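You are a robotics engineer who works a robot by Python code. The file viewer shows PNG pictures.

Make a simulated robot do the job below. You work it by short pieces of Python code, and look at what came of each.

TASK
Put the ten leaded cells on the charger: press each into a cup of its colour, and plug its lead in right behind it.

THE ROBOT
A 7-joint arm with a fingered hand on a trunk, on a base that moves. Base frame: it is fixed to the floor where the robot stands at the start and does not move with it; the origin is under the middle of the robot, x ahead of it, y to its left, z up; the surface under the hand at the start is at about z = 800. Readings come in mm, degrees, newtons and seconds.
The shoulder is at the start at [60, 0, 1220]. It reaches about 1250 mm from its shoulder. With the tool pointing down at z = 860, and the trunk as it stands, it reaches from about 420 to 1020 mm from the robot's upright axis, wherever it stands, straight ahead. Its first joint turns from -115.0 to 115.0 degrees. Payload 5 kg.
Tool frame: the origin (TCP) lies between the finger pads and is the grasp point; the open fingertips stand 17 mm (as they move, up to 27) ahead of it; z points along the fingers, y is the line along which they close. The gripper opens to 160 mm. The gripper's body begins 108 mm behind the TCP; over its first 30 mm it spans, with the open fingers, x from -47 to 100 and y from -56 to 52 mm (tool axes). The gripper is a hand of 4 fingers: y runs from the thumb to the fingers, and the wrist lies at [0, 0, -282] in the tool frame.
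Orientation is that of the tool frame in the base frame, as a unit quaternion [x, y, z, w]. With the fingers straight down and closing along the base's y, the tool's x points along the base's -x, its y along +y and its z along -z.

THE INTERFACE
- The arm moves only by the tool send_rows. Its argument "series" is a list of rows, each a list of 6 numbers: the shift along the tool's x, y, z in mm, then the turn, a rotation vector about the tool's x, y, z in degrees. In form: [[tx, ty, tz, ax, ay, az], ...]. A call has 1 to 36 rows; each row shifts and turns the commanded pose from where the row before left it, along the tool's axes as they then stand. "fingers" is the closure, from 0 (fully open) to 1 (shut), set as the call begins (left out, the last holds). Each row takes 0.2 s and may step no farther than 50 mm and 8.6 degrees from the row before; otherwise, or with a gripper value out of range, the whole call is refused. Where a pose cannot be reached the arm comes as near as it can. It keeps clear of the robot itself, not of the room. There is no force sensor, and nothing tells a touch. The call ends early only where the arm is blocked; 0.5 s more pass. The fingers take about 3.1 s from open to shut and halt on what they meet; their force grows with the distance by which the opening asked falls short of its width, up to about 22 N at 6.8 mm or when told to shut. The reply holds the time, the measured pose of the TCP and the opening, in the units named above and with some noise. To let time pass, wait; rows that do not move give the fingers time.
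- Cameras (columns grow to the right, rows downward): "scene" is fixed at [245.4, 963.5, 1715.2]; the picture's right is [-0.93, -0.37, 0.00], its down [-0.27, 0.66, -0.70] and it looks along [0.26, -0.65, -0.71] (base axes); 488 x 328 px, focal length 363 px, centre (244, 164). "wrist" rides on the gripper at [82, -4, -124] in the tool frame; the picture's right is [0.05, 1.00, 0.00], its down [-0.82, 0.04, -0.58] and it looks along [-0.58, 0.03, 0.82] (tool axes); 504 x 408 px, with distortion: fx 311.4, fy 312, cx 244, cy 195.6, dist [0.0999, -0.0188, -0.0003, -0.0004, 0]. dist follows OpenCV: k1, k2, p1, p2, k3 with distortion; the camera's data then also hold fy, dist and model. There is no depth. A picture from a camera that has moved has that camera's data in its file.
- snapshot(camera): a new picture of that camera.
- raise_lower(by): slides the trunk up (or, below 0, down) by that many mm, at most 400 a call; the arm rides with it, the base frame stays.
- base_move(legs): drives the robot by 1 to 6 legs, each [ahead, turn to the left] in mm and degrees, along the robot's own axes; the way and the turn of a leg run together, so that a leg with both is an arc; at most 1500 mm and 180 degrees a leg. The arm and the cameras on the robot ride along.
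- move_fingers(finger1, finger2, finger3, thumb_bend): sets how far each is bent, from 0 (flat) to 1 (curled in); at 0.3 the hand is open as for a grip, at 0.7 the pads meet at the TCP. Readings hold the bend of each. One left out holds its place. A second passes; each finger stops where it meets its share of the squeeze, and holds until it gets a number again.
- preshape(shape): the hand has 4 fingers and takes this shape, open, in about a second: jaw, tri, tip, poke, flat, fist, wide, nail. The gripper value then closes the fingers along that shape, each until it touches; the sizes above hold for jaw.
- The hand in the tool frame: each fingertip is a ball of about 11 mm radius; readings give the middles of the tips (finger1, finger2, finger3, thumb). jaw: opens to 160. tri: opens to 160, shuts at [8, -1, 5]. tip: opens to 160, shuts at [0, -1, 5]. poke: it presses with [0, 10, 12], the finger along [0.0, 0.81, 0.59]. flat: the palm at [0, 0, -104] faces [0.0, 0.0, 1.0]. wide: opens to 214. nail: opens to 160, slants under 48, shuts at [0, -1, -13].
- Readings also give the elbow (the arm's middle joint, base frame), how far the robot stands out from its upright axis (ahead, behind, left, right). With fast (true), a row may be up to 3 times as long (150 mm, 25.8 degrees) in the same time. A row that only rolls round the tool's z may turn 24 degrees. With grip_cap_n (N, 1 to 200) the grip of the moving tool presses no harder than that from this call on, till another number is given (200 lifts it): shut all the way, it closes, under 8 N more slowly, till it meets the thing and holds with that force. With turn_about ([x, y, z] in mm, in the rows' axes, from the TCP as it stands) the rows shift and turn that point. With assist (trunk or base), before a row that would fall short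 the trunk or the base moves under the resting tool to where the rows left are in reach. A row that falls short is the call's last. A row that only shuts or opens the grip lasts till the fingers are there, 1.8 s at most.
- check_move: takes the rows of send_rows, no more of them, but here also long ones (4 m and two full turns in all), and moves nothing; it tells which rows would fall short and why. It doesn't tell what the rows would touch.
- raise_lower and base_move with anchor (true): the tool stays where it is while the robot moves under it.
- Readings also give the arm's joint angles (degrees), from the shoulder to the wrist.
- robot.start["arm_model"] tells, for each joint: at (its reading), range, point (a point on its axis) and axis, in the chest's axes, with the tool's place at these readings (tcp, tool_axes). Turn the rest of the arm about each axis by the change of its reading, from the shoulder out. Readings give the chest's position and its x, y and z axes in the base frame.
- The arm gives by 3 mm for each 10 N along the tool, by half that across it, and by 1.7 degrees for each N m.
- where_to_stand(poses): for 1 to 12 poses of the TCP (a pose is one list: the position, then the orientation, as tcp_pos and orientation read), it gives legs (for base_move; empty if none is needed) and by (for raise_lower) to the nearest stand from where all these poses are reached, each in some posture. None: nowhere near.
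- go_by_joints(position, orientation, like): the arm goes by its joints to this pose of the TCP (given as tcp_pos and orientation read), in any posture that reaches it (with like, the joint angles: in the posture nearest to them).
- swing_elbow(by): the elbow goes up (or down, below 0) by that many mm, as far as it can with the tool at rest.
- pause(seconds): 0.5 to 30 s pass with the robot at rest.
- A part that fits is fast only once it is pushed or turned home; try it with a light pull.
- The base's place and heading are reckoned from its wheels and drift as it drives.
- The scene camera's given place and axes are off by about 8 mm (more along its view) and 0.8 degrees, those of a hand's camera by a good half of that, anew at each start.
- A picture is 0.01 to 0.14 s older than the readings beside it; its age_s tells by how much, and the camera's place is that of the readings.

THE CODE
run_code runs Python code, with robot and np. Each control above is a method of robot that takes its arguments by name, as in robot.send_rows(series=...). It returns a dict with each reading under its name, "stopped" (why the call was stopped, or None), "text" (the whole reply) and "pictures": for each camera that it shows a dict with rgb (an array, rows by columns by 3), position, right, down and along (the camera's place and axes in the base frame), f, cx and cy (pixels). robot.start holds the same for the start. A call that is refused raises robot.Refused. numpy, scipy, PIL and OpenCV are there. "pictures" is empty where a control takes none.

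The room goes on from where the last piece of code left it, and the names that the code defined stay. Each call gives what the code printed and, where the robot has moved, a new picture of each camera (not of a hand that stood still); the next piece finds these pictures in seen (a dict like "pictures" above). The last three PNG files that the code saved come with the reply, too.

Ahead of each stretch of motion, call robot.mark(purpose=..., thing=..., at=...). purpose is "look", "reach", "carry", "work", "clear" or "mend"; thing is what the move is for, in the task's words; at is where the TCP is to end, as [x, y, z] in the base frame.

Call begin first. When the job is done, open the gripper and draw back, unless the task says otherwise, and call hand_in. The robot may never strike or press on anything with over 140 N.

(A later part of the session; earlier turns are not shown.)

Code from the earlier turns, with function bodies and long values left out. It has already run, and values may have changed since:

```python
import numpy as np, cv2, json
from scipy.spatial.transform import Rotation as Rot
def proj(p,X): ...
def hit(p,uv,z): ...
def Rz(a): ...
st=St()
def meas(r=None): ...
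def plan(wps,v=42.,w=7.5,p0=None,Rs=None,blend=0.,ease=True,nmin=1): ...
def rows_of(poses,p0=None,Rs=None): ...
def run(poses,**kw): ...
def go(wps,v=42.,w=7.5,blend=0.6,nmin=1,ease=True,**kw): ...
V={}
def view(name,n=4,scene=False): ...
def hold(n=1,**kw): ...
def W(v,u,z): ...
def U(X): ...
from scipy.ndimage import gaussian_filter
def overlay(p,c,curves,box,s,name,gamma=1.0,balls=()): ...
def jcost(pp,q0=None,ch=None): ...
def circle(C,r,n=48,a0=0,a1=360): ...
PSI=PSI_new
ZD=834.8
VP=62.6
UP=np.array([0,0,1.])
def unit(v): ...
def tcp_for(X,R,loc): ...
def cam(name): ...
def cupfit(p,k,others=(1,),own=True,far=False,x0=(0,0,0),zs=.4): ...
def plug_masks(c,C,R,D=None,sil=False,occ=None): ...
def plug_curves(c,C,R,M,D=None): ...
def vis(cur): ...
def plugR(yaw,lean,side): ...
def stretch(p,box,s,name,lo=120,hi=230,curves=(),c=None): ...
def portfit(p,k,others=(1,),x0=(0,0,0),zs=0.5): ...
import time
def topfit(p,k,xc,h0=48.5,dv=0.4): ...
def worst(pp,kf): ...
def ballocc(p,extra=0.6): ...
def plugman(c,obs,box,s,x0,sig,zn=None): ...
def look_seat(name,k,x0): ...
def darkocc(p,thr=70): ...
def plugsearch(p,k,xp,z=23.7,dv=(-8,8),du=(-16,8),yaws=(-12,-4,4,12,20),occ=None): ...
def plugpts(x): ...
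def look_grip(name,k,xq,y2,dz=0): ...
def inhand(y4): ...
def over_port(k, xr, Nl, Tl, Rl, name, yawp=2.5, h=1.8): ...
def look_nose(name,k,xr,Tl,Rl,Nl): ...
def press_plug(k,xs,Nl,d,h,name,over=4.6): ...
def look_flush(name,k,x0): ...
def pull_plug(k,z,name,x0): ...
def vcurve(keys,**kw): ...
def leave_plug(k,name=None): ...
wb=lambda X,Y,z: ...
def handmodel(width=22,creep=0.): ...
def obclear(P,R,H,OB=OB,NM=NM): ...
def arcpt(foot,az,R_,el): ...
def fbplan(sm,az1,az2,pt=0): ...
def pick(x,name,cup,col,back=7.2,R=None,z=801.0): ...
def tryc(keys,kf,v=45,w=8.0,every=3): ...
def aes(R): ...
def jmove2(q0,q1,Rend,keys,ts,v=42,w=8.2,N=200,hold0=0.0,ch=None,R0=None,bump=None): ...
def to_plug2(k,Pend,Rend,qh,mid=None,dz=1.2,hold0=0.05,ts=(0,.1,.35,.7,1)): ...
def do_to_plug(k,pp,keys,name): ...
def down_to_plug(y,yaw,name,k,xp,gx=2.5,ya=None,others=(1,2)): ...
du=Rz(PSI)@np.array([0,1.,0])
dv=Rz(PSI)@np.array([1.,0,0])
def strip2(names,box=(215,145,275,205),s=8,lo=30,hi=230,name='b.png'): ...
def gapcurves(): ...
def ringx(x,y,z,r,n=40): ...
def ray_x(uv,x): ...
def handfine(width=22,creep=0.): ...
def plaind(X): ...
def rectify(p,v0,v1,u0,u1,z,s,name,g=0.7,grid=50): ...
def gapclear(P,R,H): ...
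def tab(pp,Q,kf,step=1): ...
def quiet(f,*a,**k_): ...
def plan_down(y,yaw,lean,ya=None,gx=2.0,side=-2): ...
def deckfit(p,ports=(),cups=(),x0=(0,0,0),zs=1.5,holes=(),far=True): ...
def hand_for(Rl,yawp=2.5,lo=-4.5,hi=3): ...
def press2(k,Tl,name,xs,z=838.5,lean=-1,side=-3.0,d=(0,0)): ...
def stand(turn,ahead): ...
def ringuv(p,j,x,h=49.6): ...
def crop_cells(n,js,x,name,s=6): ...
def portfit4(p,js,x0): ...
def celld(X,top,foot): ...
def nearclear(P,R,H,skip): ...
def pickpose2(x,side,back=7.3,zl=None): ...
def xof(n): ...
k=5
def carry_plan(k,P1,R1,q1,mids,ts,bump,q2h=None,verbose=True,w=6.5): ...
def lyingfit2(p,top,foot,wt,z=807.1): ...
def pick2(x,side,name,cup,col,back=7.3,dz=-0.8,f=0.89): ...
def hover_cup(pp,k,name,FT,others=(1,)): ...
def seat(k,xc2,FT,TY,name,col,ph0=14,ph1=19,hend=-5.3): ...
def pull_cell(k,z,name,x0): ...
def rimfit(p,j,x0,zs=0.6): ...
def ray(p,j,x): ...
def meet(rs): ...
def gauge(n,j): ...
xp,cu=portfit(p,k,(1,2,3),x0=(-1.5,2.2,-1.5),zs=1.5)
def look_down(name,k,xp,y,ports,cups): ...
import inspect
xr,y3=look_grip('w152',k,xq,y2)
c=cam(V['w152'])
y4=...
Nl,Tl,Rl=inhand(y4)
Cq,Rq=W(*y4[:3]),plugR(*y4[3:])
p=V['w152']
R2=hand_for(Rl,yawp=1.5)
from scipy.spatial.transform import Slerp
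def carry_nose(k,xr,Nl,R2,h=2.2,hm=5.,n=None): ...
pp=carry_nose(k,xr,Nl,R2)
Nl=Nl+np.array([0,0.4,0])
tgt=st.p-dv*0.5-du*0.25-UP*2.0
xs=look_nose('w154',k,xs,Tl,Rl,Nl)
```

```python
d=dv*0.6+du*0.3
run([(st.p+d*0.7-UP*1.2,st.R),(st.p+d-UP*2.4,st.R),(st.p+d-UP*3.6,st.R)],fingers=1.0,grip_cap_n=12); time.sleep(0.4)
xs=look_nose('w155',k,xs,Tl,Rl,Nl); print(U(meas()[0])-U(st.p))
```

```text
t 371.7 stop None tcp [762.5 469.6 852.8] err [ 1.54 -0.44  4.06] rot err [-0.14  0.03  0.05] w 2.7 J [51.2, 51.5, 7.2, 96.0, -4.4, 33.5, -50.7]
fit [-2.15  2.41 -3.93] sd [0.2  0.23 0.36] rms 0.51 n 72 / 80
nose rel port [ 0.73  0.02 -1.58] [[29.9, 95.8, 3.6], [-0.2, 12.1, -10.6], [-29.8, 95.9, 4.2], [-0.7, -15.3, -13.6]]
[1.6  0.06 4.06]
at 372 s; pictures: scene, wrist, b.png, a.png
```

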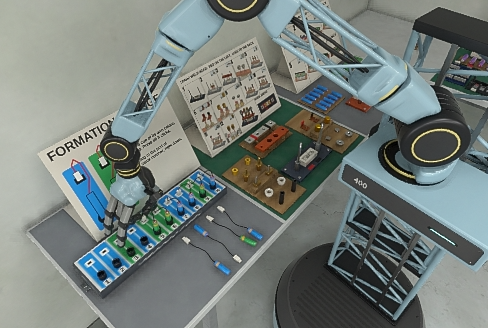

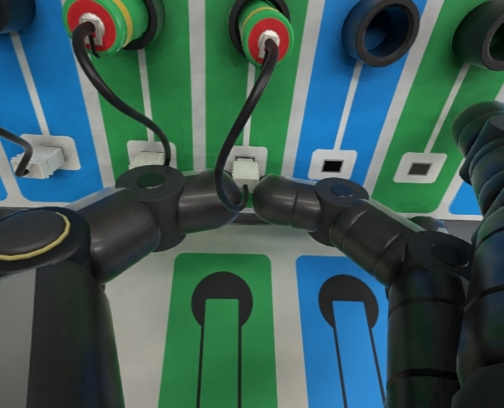

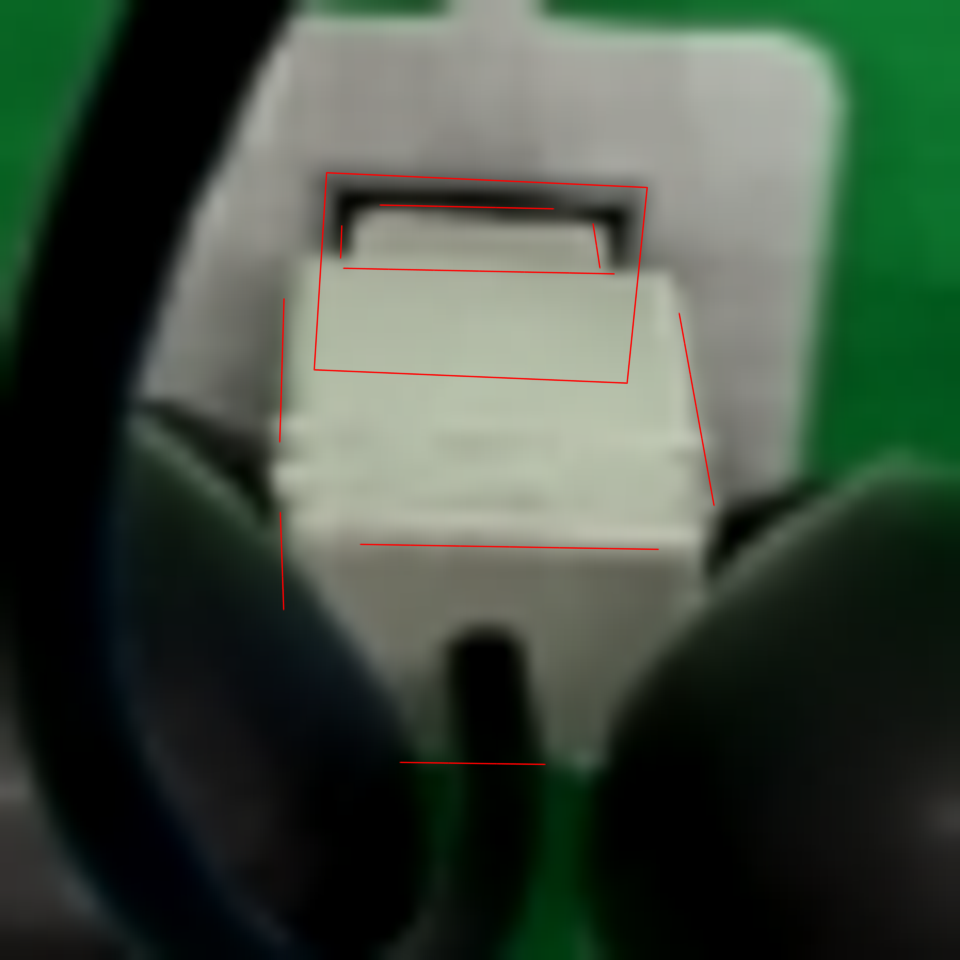

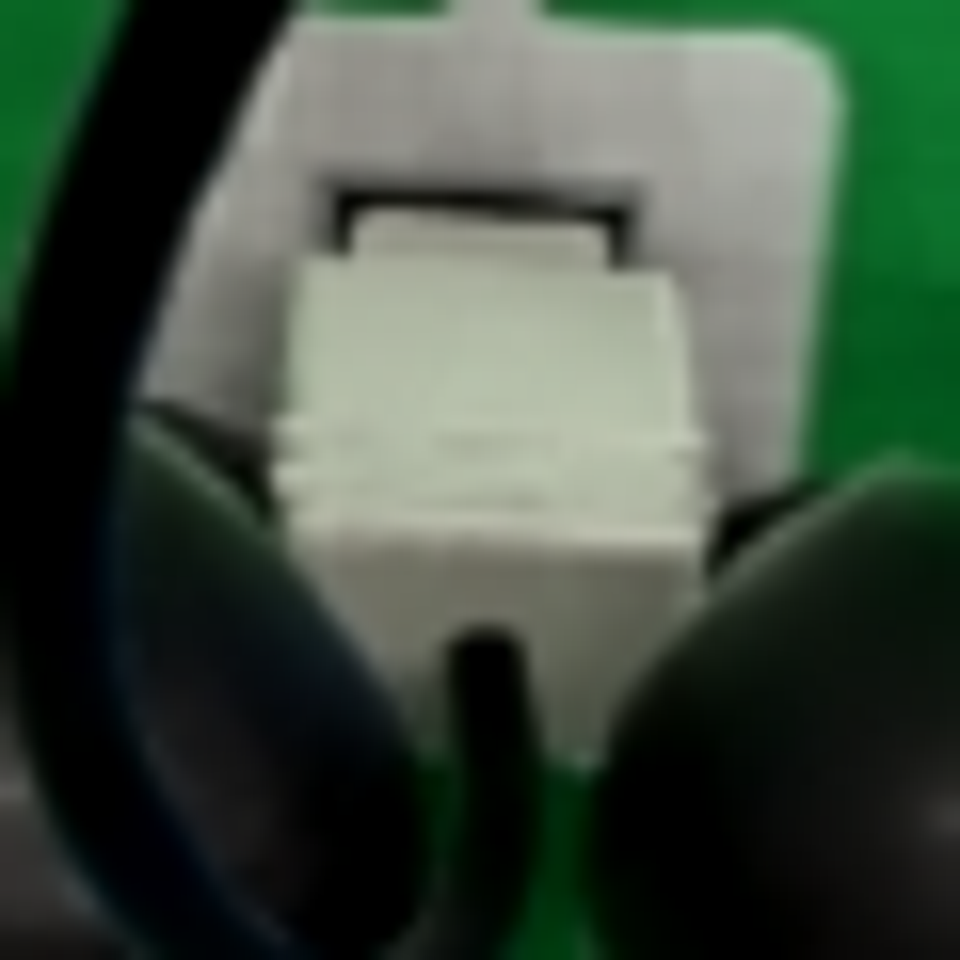

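```python
from PIL import Image, ImageDraw
def crops(names,box=(225,146,270,176),s=10,lo=30,hi=230,cols=3,fn='a.png'):
    ims=[]
    for n in names:
        p=V[n]; a=np.clip((np.asarray(p['rgb'],float)-lo)/(hi-lo),0,1)*255
        im=Image.fromarray(a.astype(np.uint8)).crop(box).resize(((box[2]-box[0])*s,(box[3]-box[1])*s),Image.BICUBIC)
        d=ImageDraw.Draw(im); d.text((4,4),'%s z %.1f e %.1f w%.1f'%(n,p['cmd'][0][2],p['meas'][0][2]-p['cmd'][0][2],p['width']),fill=(255,0,0)); ims.append(im)
    w,h=ims[0].size; rows=(len(ims)+cols-1)//cols; out=Image.new('RGB',(w*cols,h*rows))
    for i,im in enumerate(ims): out.paste(im,(i%cols*w,i//cols*h))
    out.save(fn)
for n in list(V)[-62:]:
    p=V[n]
    if 'cmd' in p and 55<U(p['cmd'][0])[0]<72 and p['cmd'][0][2]<862: print(n,np.round(U(p['cmd'][0]),1),np.round(U(p['meas'][0])-U(p['cmd'][0]),1),p['width'])
crops(['w127','w128','w129','w130','w131','w132','w153','w154','w155'])
```

```text
w99 [ 55.2 152.2 856.9] [1.2 0.1 1.1] 12.6
w100 [ 55.2 151.1 853.7] [ 0.5 -0.8  1.3] 3.4
w101 [ 63.4 140.5 856. ] [ 0.9 -1.5 -0.1] 3.5
w102 [ 63.2 140.3 838.4] [ 2.1 -3.4 10.4] 8.0
w103 [ 63.2 140.3 851.5] [ 1.7 -0.   1.7] 3.2
w104 [ 63.2 138.9 852.7] [ 1.6 -0.5  1.8] 2.2
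w105 [ 63.5 140.5 848.1] [ 2.2 -2.7  4.6] 2.7
w106 [ 63.5 142.5 848.1] [ 1.5 -2.6  4.7] 3.2
w107 [ 63.5 142.  840. ] [ 3.  -2.6  6.4] 3.6
w108 [ 62.  142.  837.5] [ 4.2 -2.6  8.6] 3.5
w109 [ 61.7 141.4 848.2] [ 3.  -1.2 -0.5] 1.1
w110 [ 61.7 141.4 848.2] [1.6 1.2 0.8] 23.4
w127 [ 63.1 187.1 855.1] [ 1.4 -0.6  1.5] 3.2
w128 [ 63.2 185.8 852.8] [ 2.9 -1.3  1.8] 3.2
w129 [ 62.6 186.3 849.2] [ 1.9 -0.9  2.6] 2.6
w130 [ 62.  186.4 838.5] [ 3.4 -0.1  7.6] 3.0
w131 [ 62.  186.4 848.3] [ 2.7 -0.5  0.9] 1.5
w132 [ 62.  186.4 848.3] [ 2.7 -1.4  2.4] 23.0
w151 [ 66.7 222.4 853.6] [-0.8  1.9  1.3] 12.7
w152 [ 65.5 222.9 851.4] [-0.   2.4  3. ] 3.7
w153 [ 62.9 233.1 854.3] [1.1 2.2 2.2] 3.4
w154 [ 62.4 232.9 852.3] [-1.4  1.5  2.1] 3.4
w155 [ 63.  233.2 848.7] [1.6 0.1 4.1] 2.7
at 372 s; pictures: a.png
```

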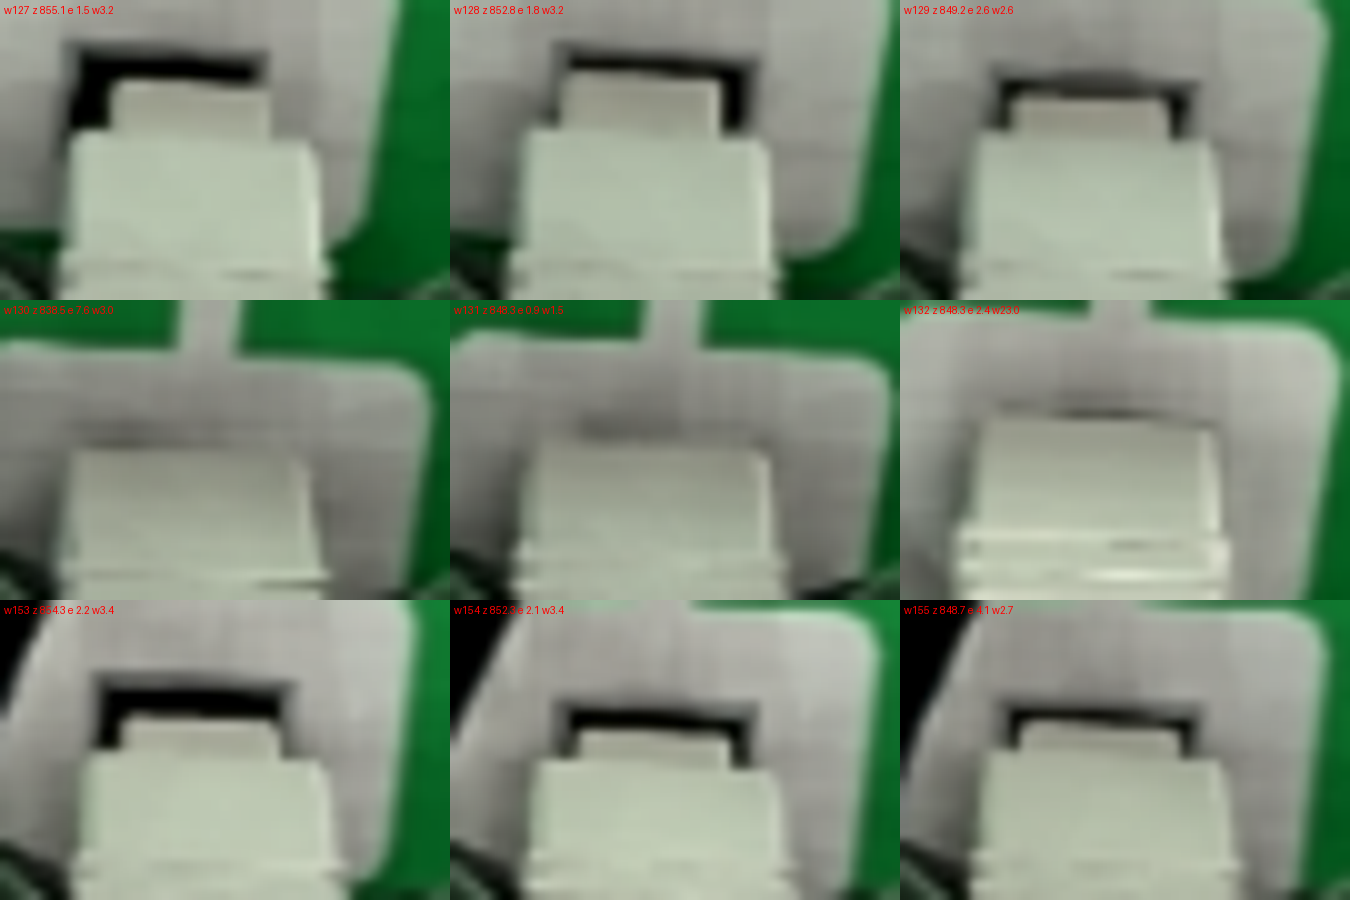

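```python
x5=press2(k,Tl,'w156',xs,z=837.5,d=(-0.6,0))
```

```text
t 373.0 stop None tcp [761.9 471.5 846.9] err [1.26 1.28 9.4 ] rot err [ 0.15 -0.19 -0.12] w 2.6 J [49.3, 50.9, 5.4, 98.6, -5.5, 28.1, -49.2]
fit [-2.43  2.27 -8.3 ] sd [0.21 0.21 0.31] rms 0.53 n 75 / 80
true tcp z 845.8017668237023 [[30.6, 95.1, 4.4], [0.3, 11.9, -11.9], [-29.8, 95.9, 4.2], [-0.3, -14.6, -13.8]]
[0.8  1.61 9.4 ]
at 373 s; pictures: scene, wrist, a.png
```

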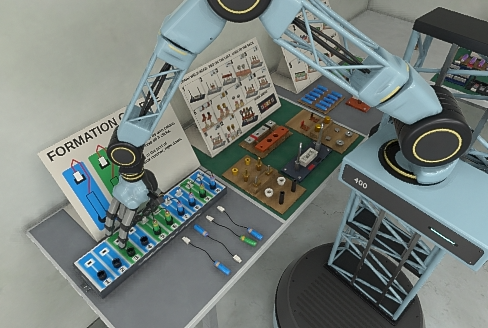

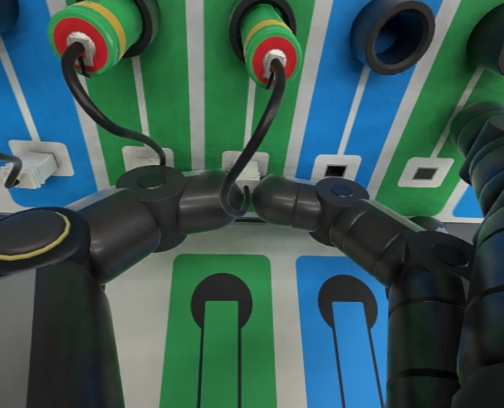

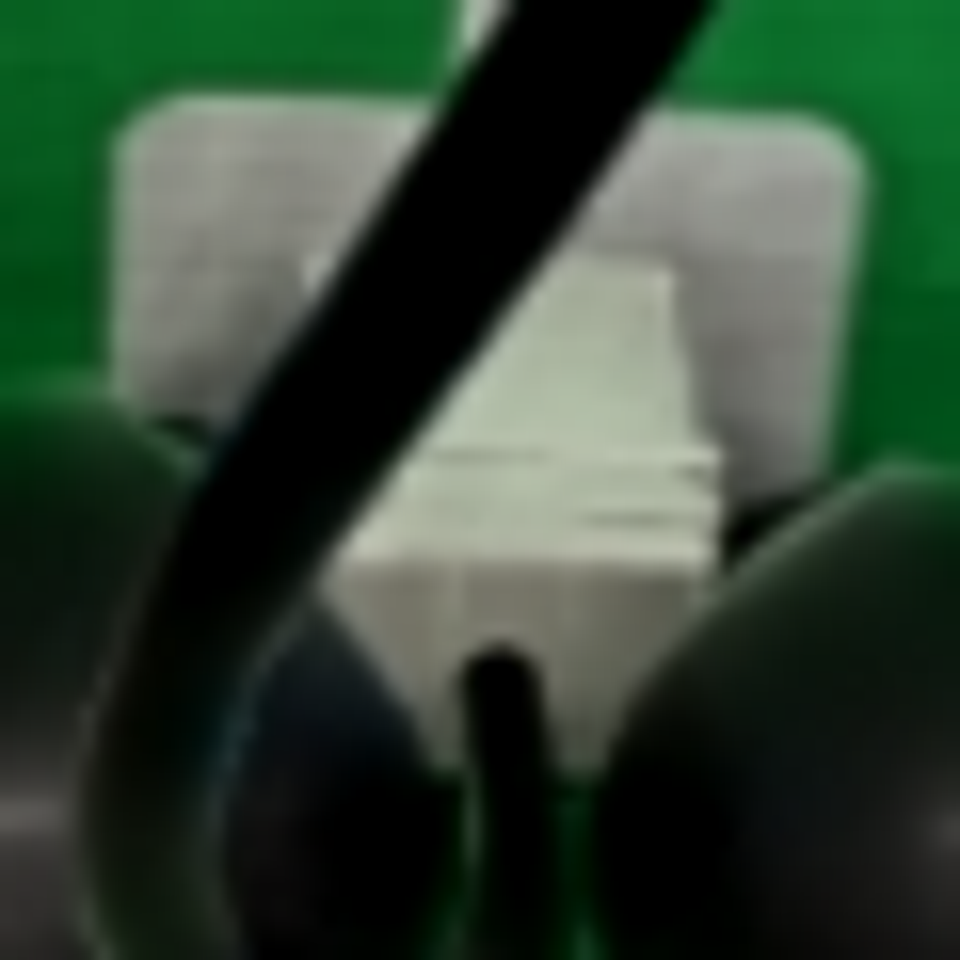

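```python
x6=pull_plug(k,847.0,'w157',x5+[0,0,7]); print(U(meas()[0])-U(st.p))
```

```text
t 374.0 stop None tcp [759.3 471.3 849.6] err [-1.34  1.08  2.6 ] rot err [ 0.04 -0.17 -0.12] w 0.7 J [49.5, 50.5, 5.6, 98.8, -5.4, 28.3, -49.4]
fit [-1.32  2.73 -1.3 ] sd [0.2 0.2 0.3] rms 0.49 n 72 / 80
true tcp z 848.3048980567809 [[30.6, 95.1, 4.4], [-0.2, 12.5, -10.9], [-29.8, 95.9, 4.2], [0.5, -14.0, -13.0]]
[-1.61  0.61  2.6 ]
at 374 s; pictures: scene, wrist, a.png
```

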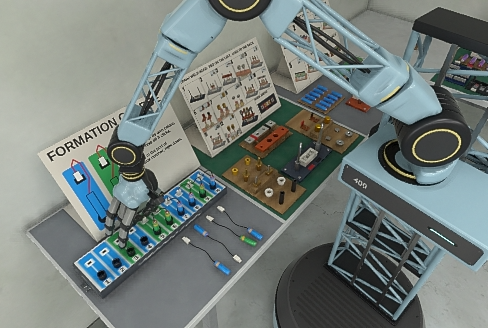

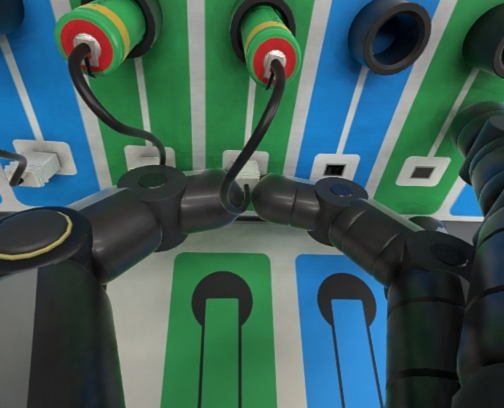

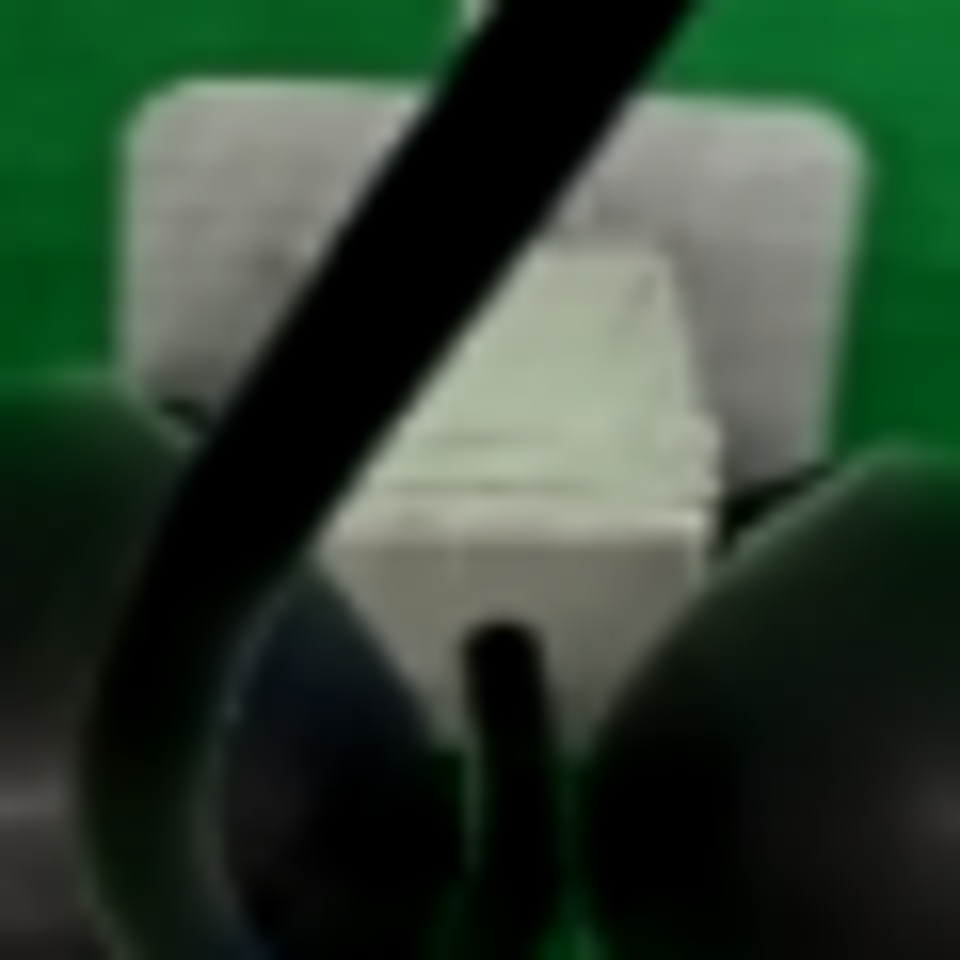

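```python
leave_plug(k,'w158')
a=U(st.p); e=Rot.from_matrix(Rz(-PSI)@st.R@np.diag([-1.,1,-1])).as_euler('ZYX',degrees=True); print(a,e)
Rc=plugR(-40,0,-1.5); Gc=np.array([0.3,-1.6,-4.8]); x0=np.array([-1.5,2.2,-2.3])
top6=W(*(x0+[0,184,ZD+50.7]))
Ph=tcp_for(top6+UP*36,Rc,Gc)
pp=plan([(W(a[0]+2,a[1],880),plugR(e[0],0,-2.5),22),(W(a[0]-2,a[1]-3,916),plugR(e[0]-8,0,-2),25),(W(22,203,926),plugR(-30,0,-1.5),25),(Ph,Rc,20)],w=7,blend=0.6)
cst,E,Q=jcost(pp); print(len(pp),cst,E,np.round(Q[-1]),worst(pp,3)); 
for P,R in pp: print(np.round(U(P),1))
print(robot.check_move(series=rows_of(pp))['text'][:100])
```

```text
t 375.9 stop None tcp [760.5 473.2 850.9] err [-0.14  2.98  3.9 ] rot err [ 0.04 -0.17 -0.12] w 23.2 J [49.5, 50.4, 5.6, 98.8, -5.4, 28.4, -49.3]
[ 62.69 233.22 847.  ] [ 0.92 -1.    3.  ]
9 271.7948991779528 3.630193589593335e-05 [ 41.  39.  -5. 111.   7.  28. -18.] {'sign': (58, 0), 'b2': (290, 0), 'b3': (809, 8), 'leads': (-3, 0), 'cups': (20, 0), 'deck': (22, 0), 'table': (57, 0), 'posts': (390, 8)}
[ 63.2 233.2 855.7]
[ 64.  232.9 877.7]
[ 62.3 231.4 901.4]
[ 55.6 226.6 916.4]
[ 44.3 218.7 920.2]
[ 32.6 210.4 923.3]
[ 20.2 201.7 923.7]
[  5.8 191.5 917.5]
[ -0.2 187.3 914.4]
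every row is in reach
fingertips at the last pose, as now bent (base frame): [[777.0, 539.0, 935.0],
at 376 s; pictures: scene, wrist
```

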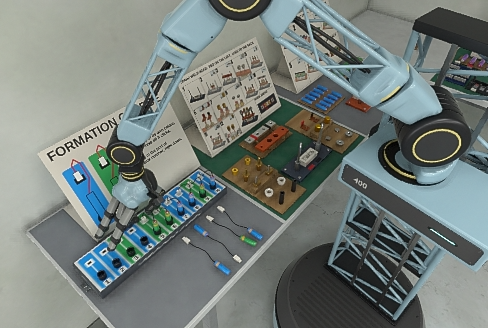

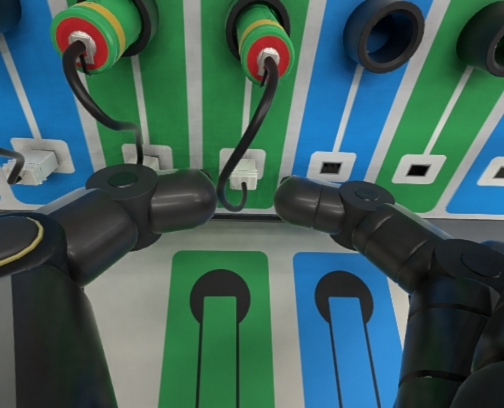

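```python
pp=plan([(W(a[0]+2,a[1]-3,880),plugR(e[0],0,-2.5),22),(W(a[0]-2,a[1]-5,916),plugR(e[0]-8,0,-2),25),(W(22,203,926),plugR(-30,0,-1.5),25),(Ph,Rc,20)],w=7,blend=0.6)
run(pp[:3])if False else None
robot.mark(purpose='mend',thing='cell in cup 6, to press it fully home',at=[float(x) for x in tcp_for(top6,Rc,Gc)])
run(pp); time.sleep(0.5)
p=view('w159',n=8,scene=True); c=cam(p)
xd,cu=deckfit(p,ports=(6,7),cups=(6,7),x0=x0,zs=1.5)
overlay(p,c,cu,(100,0,504,300),3,'a.png',0.7)
```

```text
t 378.4 stop None tcp [686.6 446.7 916.8] err [-0.05  0.6   2.36] rot err [-0.08  0.22 -0.09] w 22.7 J [41.1, 39.3, -4.5, 111.4, 7.0, 28.1, -17.6]
Traceback (most recent call last):
  File "code284", line 5, in <module>
    p=view('w159',n=8,scene=True); c=cam(p)
                                     ~~~^^^
  File "code42", line 5, in cam
    return camfrom(p,CW,SRC)
  File "code12", line 28, in camfrom
    q=dict(p); q['position']=pos+R@MP; q['right'],q['down'],q['along']=(R@MR).T; return corr(q,c)
                                                                                        ~~~~^^^^^
  File "code8", line 5, in corr
    M=Rc(p); M2=M@Rot.from_rotvec(np.radians(c[3:6])).as_matrix(); q=dict(p)
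TypeError: 'numpy.ndarray' object is not callable
at 378 s; pictures: scene, wrist
```

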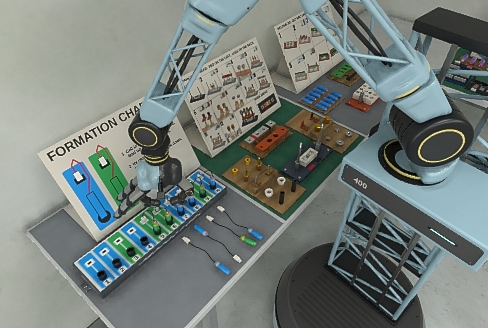

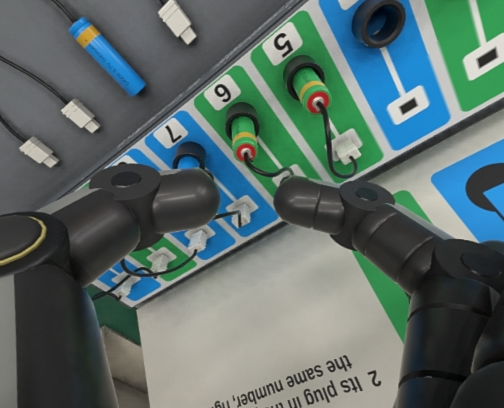

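```python
import linecache,re
R6=Rc.copy()
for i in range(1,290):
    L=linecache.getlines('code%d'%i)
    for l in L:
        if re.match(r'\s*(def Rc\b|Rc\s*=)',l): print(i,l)
defs=set()
for i in range(1,290):
    for l in linecache.getlines('code%d'%i):
        m=re.match(r'def (\w+)',l)
        if m: defs.add(m.group(1))
print([n for n in defs if not callable(globals().get(n))])
print(sorted(defs))
```

```text
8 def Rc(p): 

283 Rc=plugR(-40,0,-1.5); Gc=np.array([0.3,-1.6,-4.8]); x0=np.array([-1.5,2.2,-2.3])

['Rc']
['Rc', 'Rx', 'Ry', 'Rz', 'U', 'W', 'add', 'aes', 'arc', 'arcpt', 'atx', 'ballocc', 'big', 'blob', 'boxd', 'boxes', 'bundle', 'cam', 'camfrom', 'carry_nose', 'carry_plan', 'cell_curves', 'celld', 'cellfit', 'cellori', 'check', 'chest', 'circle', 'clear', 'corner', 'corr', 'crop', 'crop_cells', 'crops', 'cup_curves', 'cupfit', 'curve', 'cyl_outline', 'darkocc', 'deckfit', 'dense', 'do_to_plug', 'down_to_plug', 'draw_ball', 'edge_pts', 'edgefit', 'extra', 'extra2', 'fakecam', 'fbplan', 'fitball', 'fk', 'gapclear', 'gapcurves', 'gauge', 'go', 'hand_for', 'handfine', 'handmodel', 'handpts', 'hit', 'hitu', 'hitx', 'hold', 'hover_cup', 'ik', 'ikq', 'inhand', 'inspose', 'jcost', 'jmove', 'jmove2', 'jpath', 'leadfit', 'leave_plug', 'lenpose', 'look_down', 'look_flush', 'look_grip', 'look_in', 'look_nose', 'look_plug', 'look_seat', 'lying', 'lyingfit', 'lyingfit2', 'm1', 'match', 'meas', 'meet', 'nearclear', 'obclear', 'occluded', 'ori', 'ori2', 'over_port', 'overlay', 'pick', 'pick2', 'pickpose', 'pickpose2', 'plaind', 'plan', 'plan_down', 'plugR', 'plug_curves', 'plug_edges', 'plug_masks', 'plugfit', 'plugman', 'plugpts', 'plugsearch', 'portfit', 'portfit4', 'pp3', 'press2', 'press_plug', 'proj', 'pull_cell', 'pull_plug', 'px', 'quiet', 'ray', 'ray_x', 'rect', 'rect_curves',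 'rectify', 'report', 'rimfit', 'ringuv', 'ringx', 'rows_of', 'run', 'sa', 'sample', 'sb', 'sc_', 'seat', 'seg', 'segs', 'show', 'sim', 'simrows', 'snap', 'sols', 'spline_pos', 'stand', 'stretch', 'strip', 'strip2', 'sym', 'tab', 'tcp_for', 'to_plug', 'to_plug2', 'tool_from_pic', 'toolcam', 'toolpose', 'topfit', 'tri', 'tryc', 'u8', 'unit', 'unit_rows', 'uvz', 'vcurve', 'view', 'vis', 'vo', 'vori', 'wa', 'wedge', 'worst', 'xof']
at 378 s; pictures: none, as the robot has not moved
```

```python
L=linecache.getlines('code8'); i=[j for j,l in enumerate(L) if l.startswith('def Rc')][0]; j=i+1
while L[j].startswith(' '): j+=1
src=''.join(L[i:j]); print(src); exec(src)
p=V['w159']; c=cam(p)
xd,cu=deckfit(p,ports=(6,),cups=(6,),x0=x0,zs=1.5)
xd2,cu2=cupfit(p,4,others=(1,2),x0=xd,zs=1.5)
a6,c6=topfit(p,4,xd); a5,c5=topfit(p,5,xd)
overlay(p,c,cu+cu2+c6+c5,(180,0,480,220),4,'a.png',0.7)
```

```text
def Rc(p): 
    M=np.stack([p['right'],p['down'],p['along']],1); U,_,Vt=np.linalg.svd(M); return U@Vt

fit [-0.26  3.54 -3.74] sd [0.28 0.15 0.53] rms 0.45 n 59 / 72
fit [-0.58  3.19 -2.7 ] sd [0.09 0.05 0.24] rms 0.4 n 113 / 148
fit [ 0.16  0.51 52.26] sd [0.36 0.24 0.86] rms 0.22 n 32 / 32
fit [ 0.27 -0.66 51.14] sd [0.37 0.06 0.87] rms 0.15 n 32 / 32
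at 378 s; pictures: a.png
```

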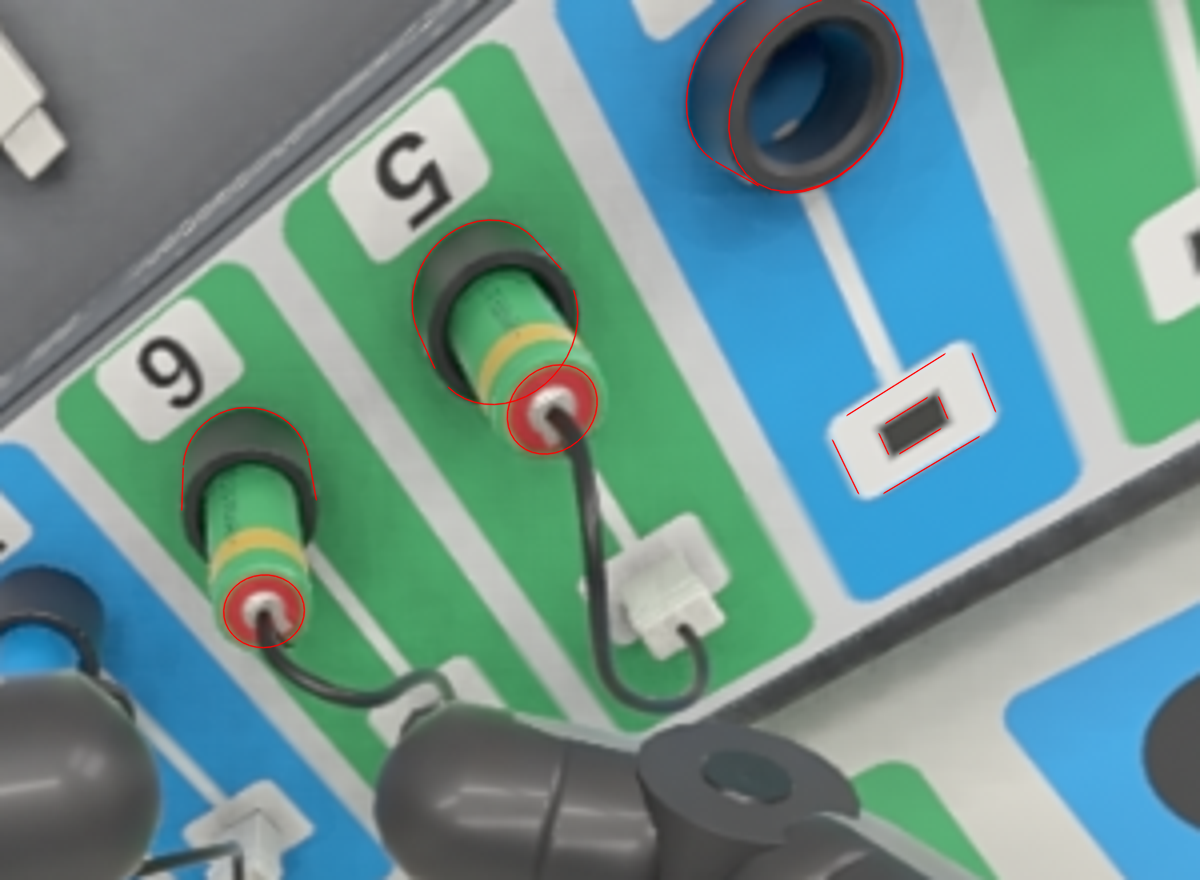

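```python
def leadtri(pA,ptsA,pB,ptsB,xA,xB):
    cA,cB=cam(pA),cam(pB)
    from scipy.interpolate import splprep,splev
    tck,_=splprep(np.array(ptsB,float).T,s=0,k=min(3,len(ptsB)-1)); B=np.array(splev(np.linspace(0,1,300),tck)).T
    for q in ptsA:
        zs=np.arange(850,925,.5); X=np.array([hit(cA,q,z) for z in zs]); Xu=U(X)-xA
        uv=proj(cB,np.array([W(*(x+xB)) for x in Xu])); dd=np.linalg.norm(uv[:,None]-B[None],axis=2).min(1)
        loc=[i for i in range(1,len(zs)-1) if dd[i]<=dd[i-1] and dd[i]<=dd[i+1] and dd[i]<2.5]
        print(q,[(np.round(Xu[i]-[0,184,ZD],1).tolist(),round(dd[i],1)) for i in loc])
x158,_=portfit(V['w158'],5,(1,2),x0=x0,zs=1.5)
leadtri(V['w158'],[(76,48),(69,56),(70,70),(80,95),(95,113),(110,123),(125,126),(136,129),(139,145)],V['w159'],[(246,153),(246,159),(251,167),(260,172.5),(270,174),(280,171),(287,168.5),(291,171),(292,176)],x158,xd2)
stretch(V['w158'],(20,0,200,190),5,'a.png',10,230)
```

```text
fit [-1.54  1.37 -3.09] sd [0.2  0.2  0.31] rms 0.5 n 75 / 80
(76, 48) [([2.9, -0.8, 49.8], np.float64(0.1))]
(69, 56) [([3.4, -0.6, 55.3], np.float64(0.1))]
(70, 70) [([5.8, -0.3, 57.3], np.float64(0.1))]
(80, 95) [([6.2, 6.2, 71.3], np.float64(0.3))]
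(95, 113) [([20.1, -1.2, 46.8], np.float64(1.2)), ([19.4, -0.6, 48.3], np.float64(1.2)), ([19.0, -0.2, 49.3], np.float64(1.2)), ([18.6, 0.2, 50.3], np.float64(1.2)), ([18.0, 0.7, 51.8], np.float64(1.2))]
(110, 123) [([27.6, -1.3, 36.3], np.float64(0.2)), ([26.2, -0.3, 39.3], np.float64(0.1)), ([25.8, 0.1, 40.3], np.float64(0.1)), ([25.3, 0.4, 41.3], np.float64(0.0)), ([24.9, 0.8, 42.3], np.float64(0.1))]
(125, 126) [([19.5, 8.8, 55.3], np.float64(0.0))]
(136, 129) [([21.6, 10.7, 52.3], np.float64(0.1))]
(139, 145) [([12.2, 18.0, 79.3], np.float64(1.9))]
at 378 s; pictures: a.png
```

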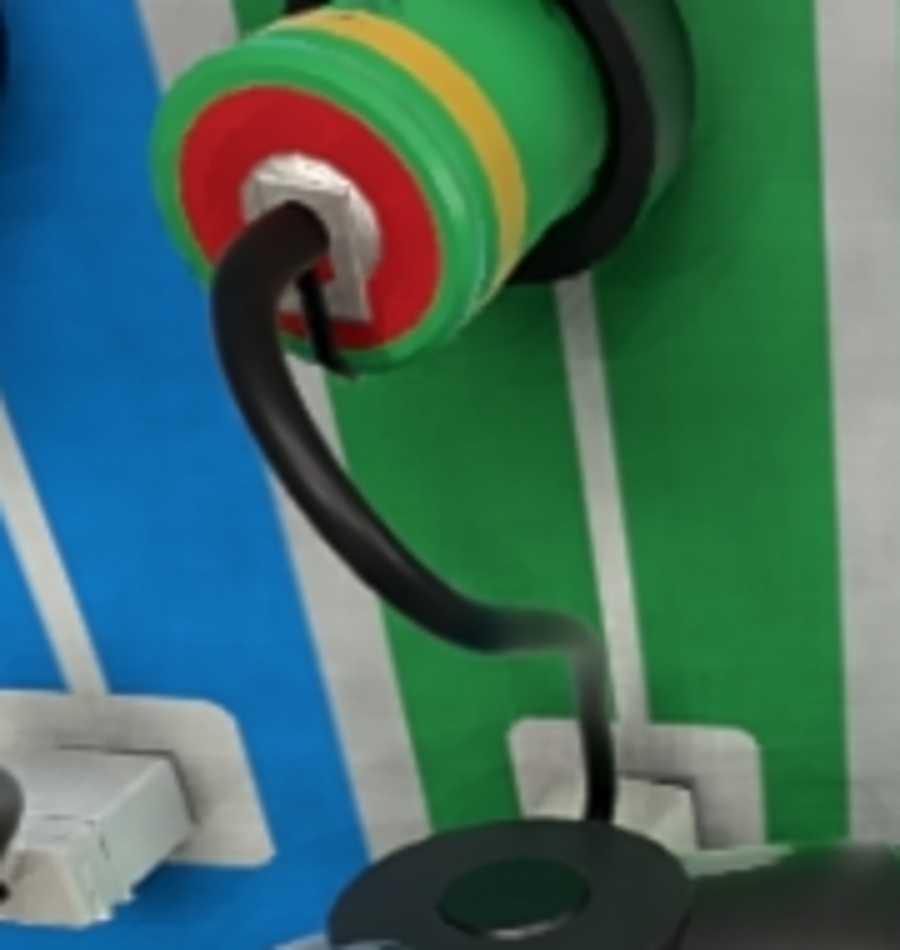

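```python
top6=W(*(xd2+[0.2,184.3,ZD+51.0])); R6=plugR(-33,0,-1.5)
P6=tcp_for(top6,R6,Gc+[0,0,0.5])
pp=plan([(P6+UP*14,R6,12),(P6,R6,7)],w=5,blend=0.4)
run(pp); time.sleep(0.4)
p=view('w160',n=8); c=cam(p)
xd3,cu2=cupfit(p,4,others=(1,2),x0=xd2,zs=1.5)
a5,c5=topfit(p,5,xd3); a6,c6=topfit(p,4,xd3)
overlay(p,c,cu2+c6+c5,(160,60,400,240),5,'a.png',0.7)
print('top in tool',st.R.T@(W(*(xd3+[a6[0],184+a6[1],ZD+a6[2]]))-st.p),st.last['fingertips'])
```

```text
t 380.0 stop None tcp [688.9 447.9 881.9] err [0.88 0.73 3.06] rot err [-0.09  0.12  0.25] w 22.7 J [42.9, 42.8, -2.3, 110.5, 5.1, 25.4, -22.9]
fit [-1.88  2.98 -3.31] sd [0.08 0.05 0.16] rms 0.44 n 126 / 148
fit [ 0.42 -0.36 50.28] sd [0.4  0.07 0.69] rms 0.14 n 32 / 32
fit [ 0.54  0.86 51.2 ] sd [0.5  0.26 0.86] rms 0.26 n 32 / 32
top in tool [ 1.29 -1.84 -3.9 ] [[29.8, 125.0, -15.0], [-0.6, 21.3, -11.4], [-29.9, 121.9, -12.1], [-0.1, -23.8, -13.6]]
at 380 s; pictures: scene, wrist, a.png
```

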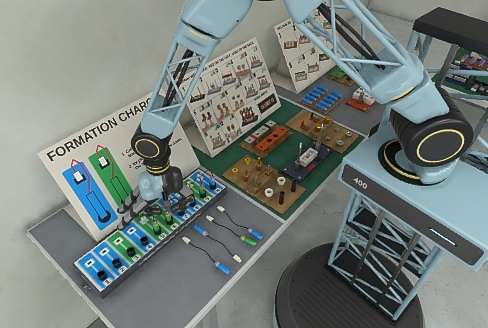

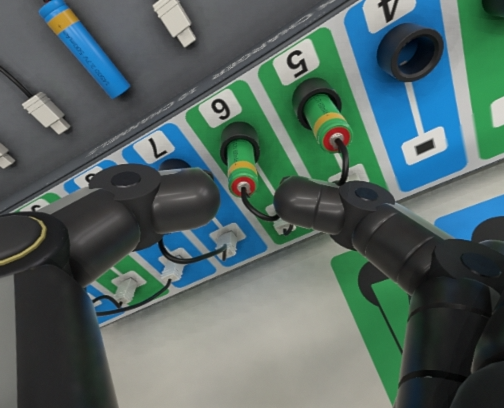

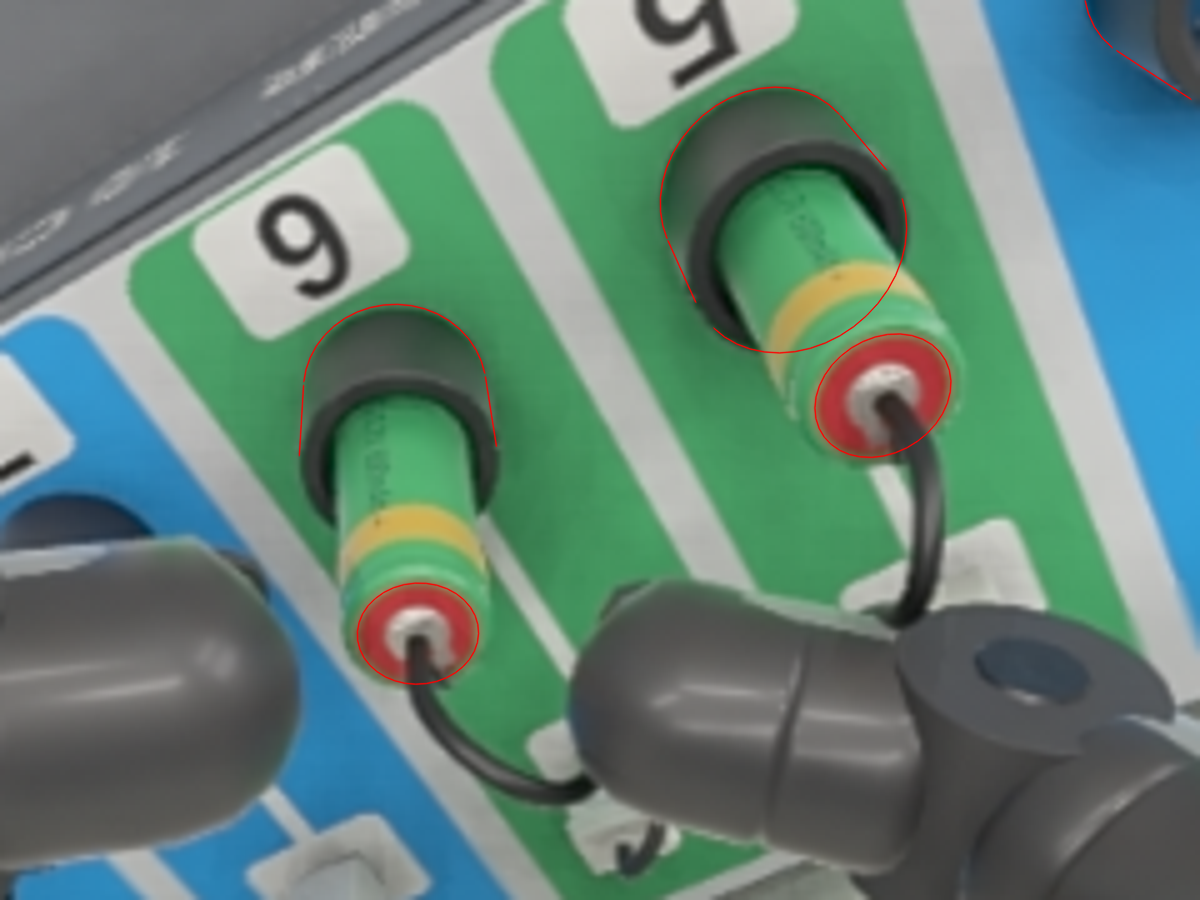

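```python
tips=np.array(st.last['fingertips'])
cur=[]
for t in (tips[1],tips[3]):
    C=st.p+st.R@t; d=unit(C-c['position']); cur.append(circle(C,11.0,48,d) if 'n' in inspect.signature(circle).parameters and False else None)
def ballc(c,C,r=11.):
    d=unit(C-c['position']); a_=unit(np.cross(d,UP)); b_=np.cross(d,a_); t=np.linspace(0,2*np.pi,60)
    return C+r*(np.cos(t)[:,None]*a_+np.sin(t)[:,None]*b_)
overlay(p,c,[ballc(c,st.p+st.R@np.array([0,21.5,-11.3])),ballc(c,st.p+st.R@np.array([0,-23.8,-13.6]))],(160,140,340,250),6,'a.png',0.7)
```

```text
at 380 s; pictures: a.png
```

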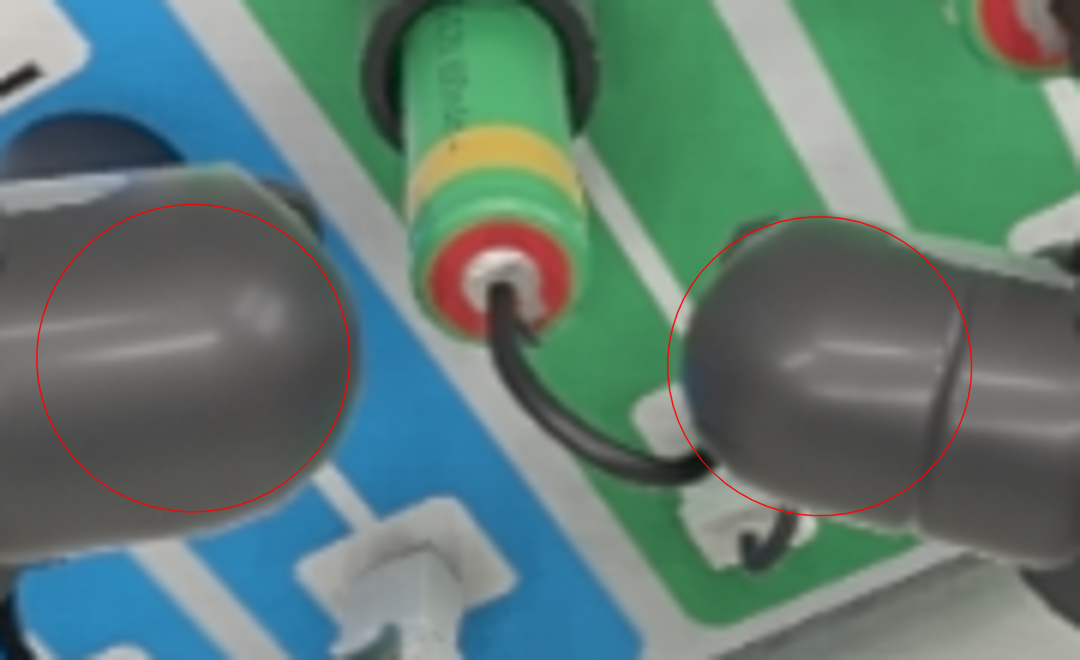

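```python
tgt=st.p+st.R@np.array([1.1,0,0.8])
go([(tgt,st.R)],v=3,ease=False)
hold(1,fingers=1.0,grip_cap_n=12); time.sleep(0.3)
def look6(name,x0):
    p=view(name,n=8); c=cam(p)
    x,cu2=cupfit(p,4,others=(1,2),x0=x0,zs=2.0)
    a5,c5=topfit(p,5,x,dv=0.15); 
    stretch(p,(205,135,285,215),12,'a.png',10,230,curves=cu2,c=c)
    g=gaussian_filter(p['rgb']@np.array([1.,0,-1]),0.6)[:,240:244].mean(1); d=np.gradient(g); i=160+np.argmax(d[160:172]); a_,b_,c_=d[i-1:i+2]; band=i+.5*(a_-c_)/(a_-2*b_+c_)
    g=gaussian_filter(p['rgb'].mean(2),0.6)[:,237:242].mean(1); d=-np.gradient(g); i=115+np.argmax(d[115:135]); a_,b_,c_=d[i-1:i+2]; foot=i+.5*(a_-c_)/(a_-2*b_+c_)
    print('band',band,'foot',foot,band-foot,'true z',st.p[2]-x[2],st.last['fingertips'],U(meas()[0])-U(st.p)); return x
xd4=look6('w161',xd3)
```

```text
t 380.4 stop None tcp [688.7 448.9 880.1] err [1.36 0.86 2.06] rot err [-0.09  0.12  0.25] w 22.3 J [42.8, 42.9, -2.3, 110.6, 5.2, 25.2, -22.8]
t 382.1 stop None tcp [688.6 448.8 880.6] err [1.26 0.76 2.56] rot err [0.06 0.18 0.25] w 4.2 J [42.7, 42.9, -2.3, 110.6, 5.1, 25.3, -22.8]
fit [-1.57  3.37 -3.18] sd [0.08 0.05 0.17] rms 0.47 n 130 / 148
fit [ 0.05 -0.37 50.61] sd [0.15 0.06 0.28] rms 0.15 n 32 / 32
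band 163.62537485362714 foot 116.24925811588764 47.376116737739494 true z 881.2267185429108 [[30.4, 112.5, -3.8], [-0.6, 11.8, -10.8], [-29.0, 107.9, -2.2], [0.3, -17.5, -13.0]] [0.96 1.12 2.56]
at 382 s; pictures: scene, wrist, a.png
```

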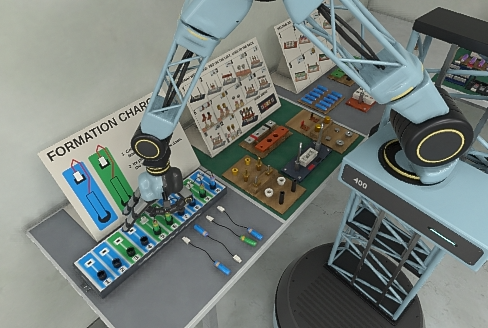

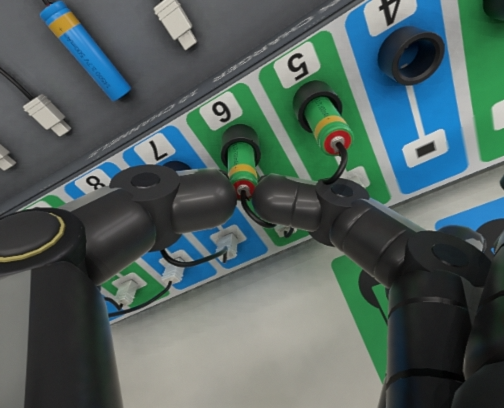

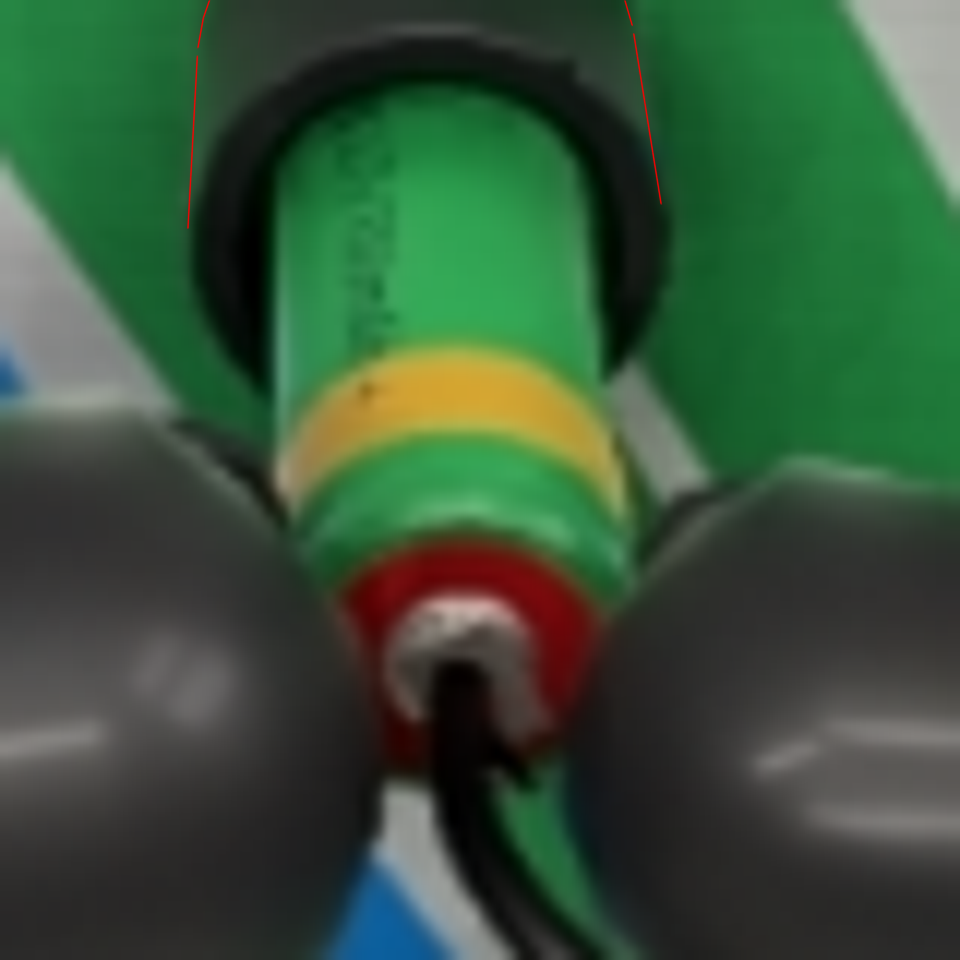

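```python
tgt=st.p-UP*10.0
robot.mark(purpose='work',thing='press the green cell in cup 6 home',at=[float(x) for x in tgt])
run(plan([(tgt,st.R)],v=2.3,ease=False),fingers=1.0,grip_cap_n=20); time.sleep(0.4)
xd5=look6('w162',xd4+[0,0,-7])
def g6(n):
    p=V[n]; out=[]
    for wt,lo,hi in (([1.,0,-1],160,172),([0,1.,0],136,150)):
        g=gaussian_filter(p['rgb']@np.array(wt),0.6)[:,239:244].mean(1); d=np.gradient(g); i=lo+np.argmax(d[lo:hi]); a_,b_,c_=d[i-1:i+2]; out.append(i+.5*(a_-c_)/(a_-2*b_+c_))
    return np.round(out+[out[0]-out[1]],2)
for n in ('w160','w161','w162'): print(n,g6(n))
```

```text
t 383.6 stop None tcp [687.6 448.1 879.1] err [ 0.26  0.06 11.06] rot err [-0.14  0.02  0.09] w 4.8 J [42.7, 43.1, -2.3, 110.6, 5.0, 24.8, -22.9]
fit [ -1.38   3.2  -11.55] sd [0.08 0.05 0.16] rms 0.44 n 130 / 148
fit [ 0.06 -0.25 50.84] sd [0.16 0.06 0.28] rms 0.18 n 32 / 32
band 164.2510511349274 foot 117.35311987996101 46.89793125496638 true z 879.5974861449228 [[30.0, 94.6, 5.5], [-0.4, 12.5, -10.8], [-29.4, 101.7, 2.1], [-0.3, -17.3, -14.1]] [ 0.22  0.14 11.06]
w160 [160.56 139.43  21.13]
w161 [163.67 142.14  21.52]
w162 [164.3  143.95  20.35]
at 384 s; pictures: scene, wrist, a.png
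```

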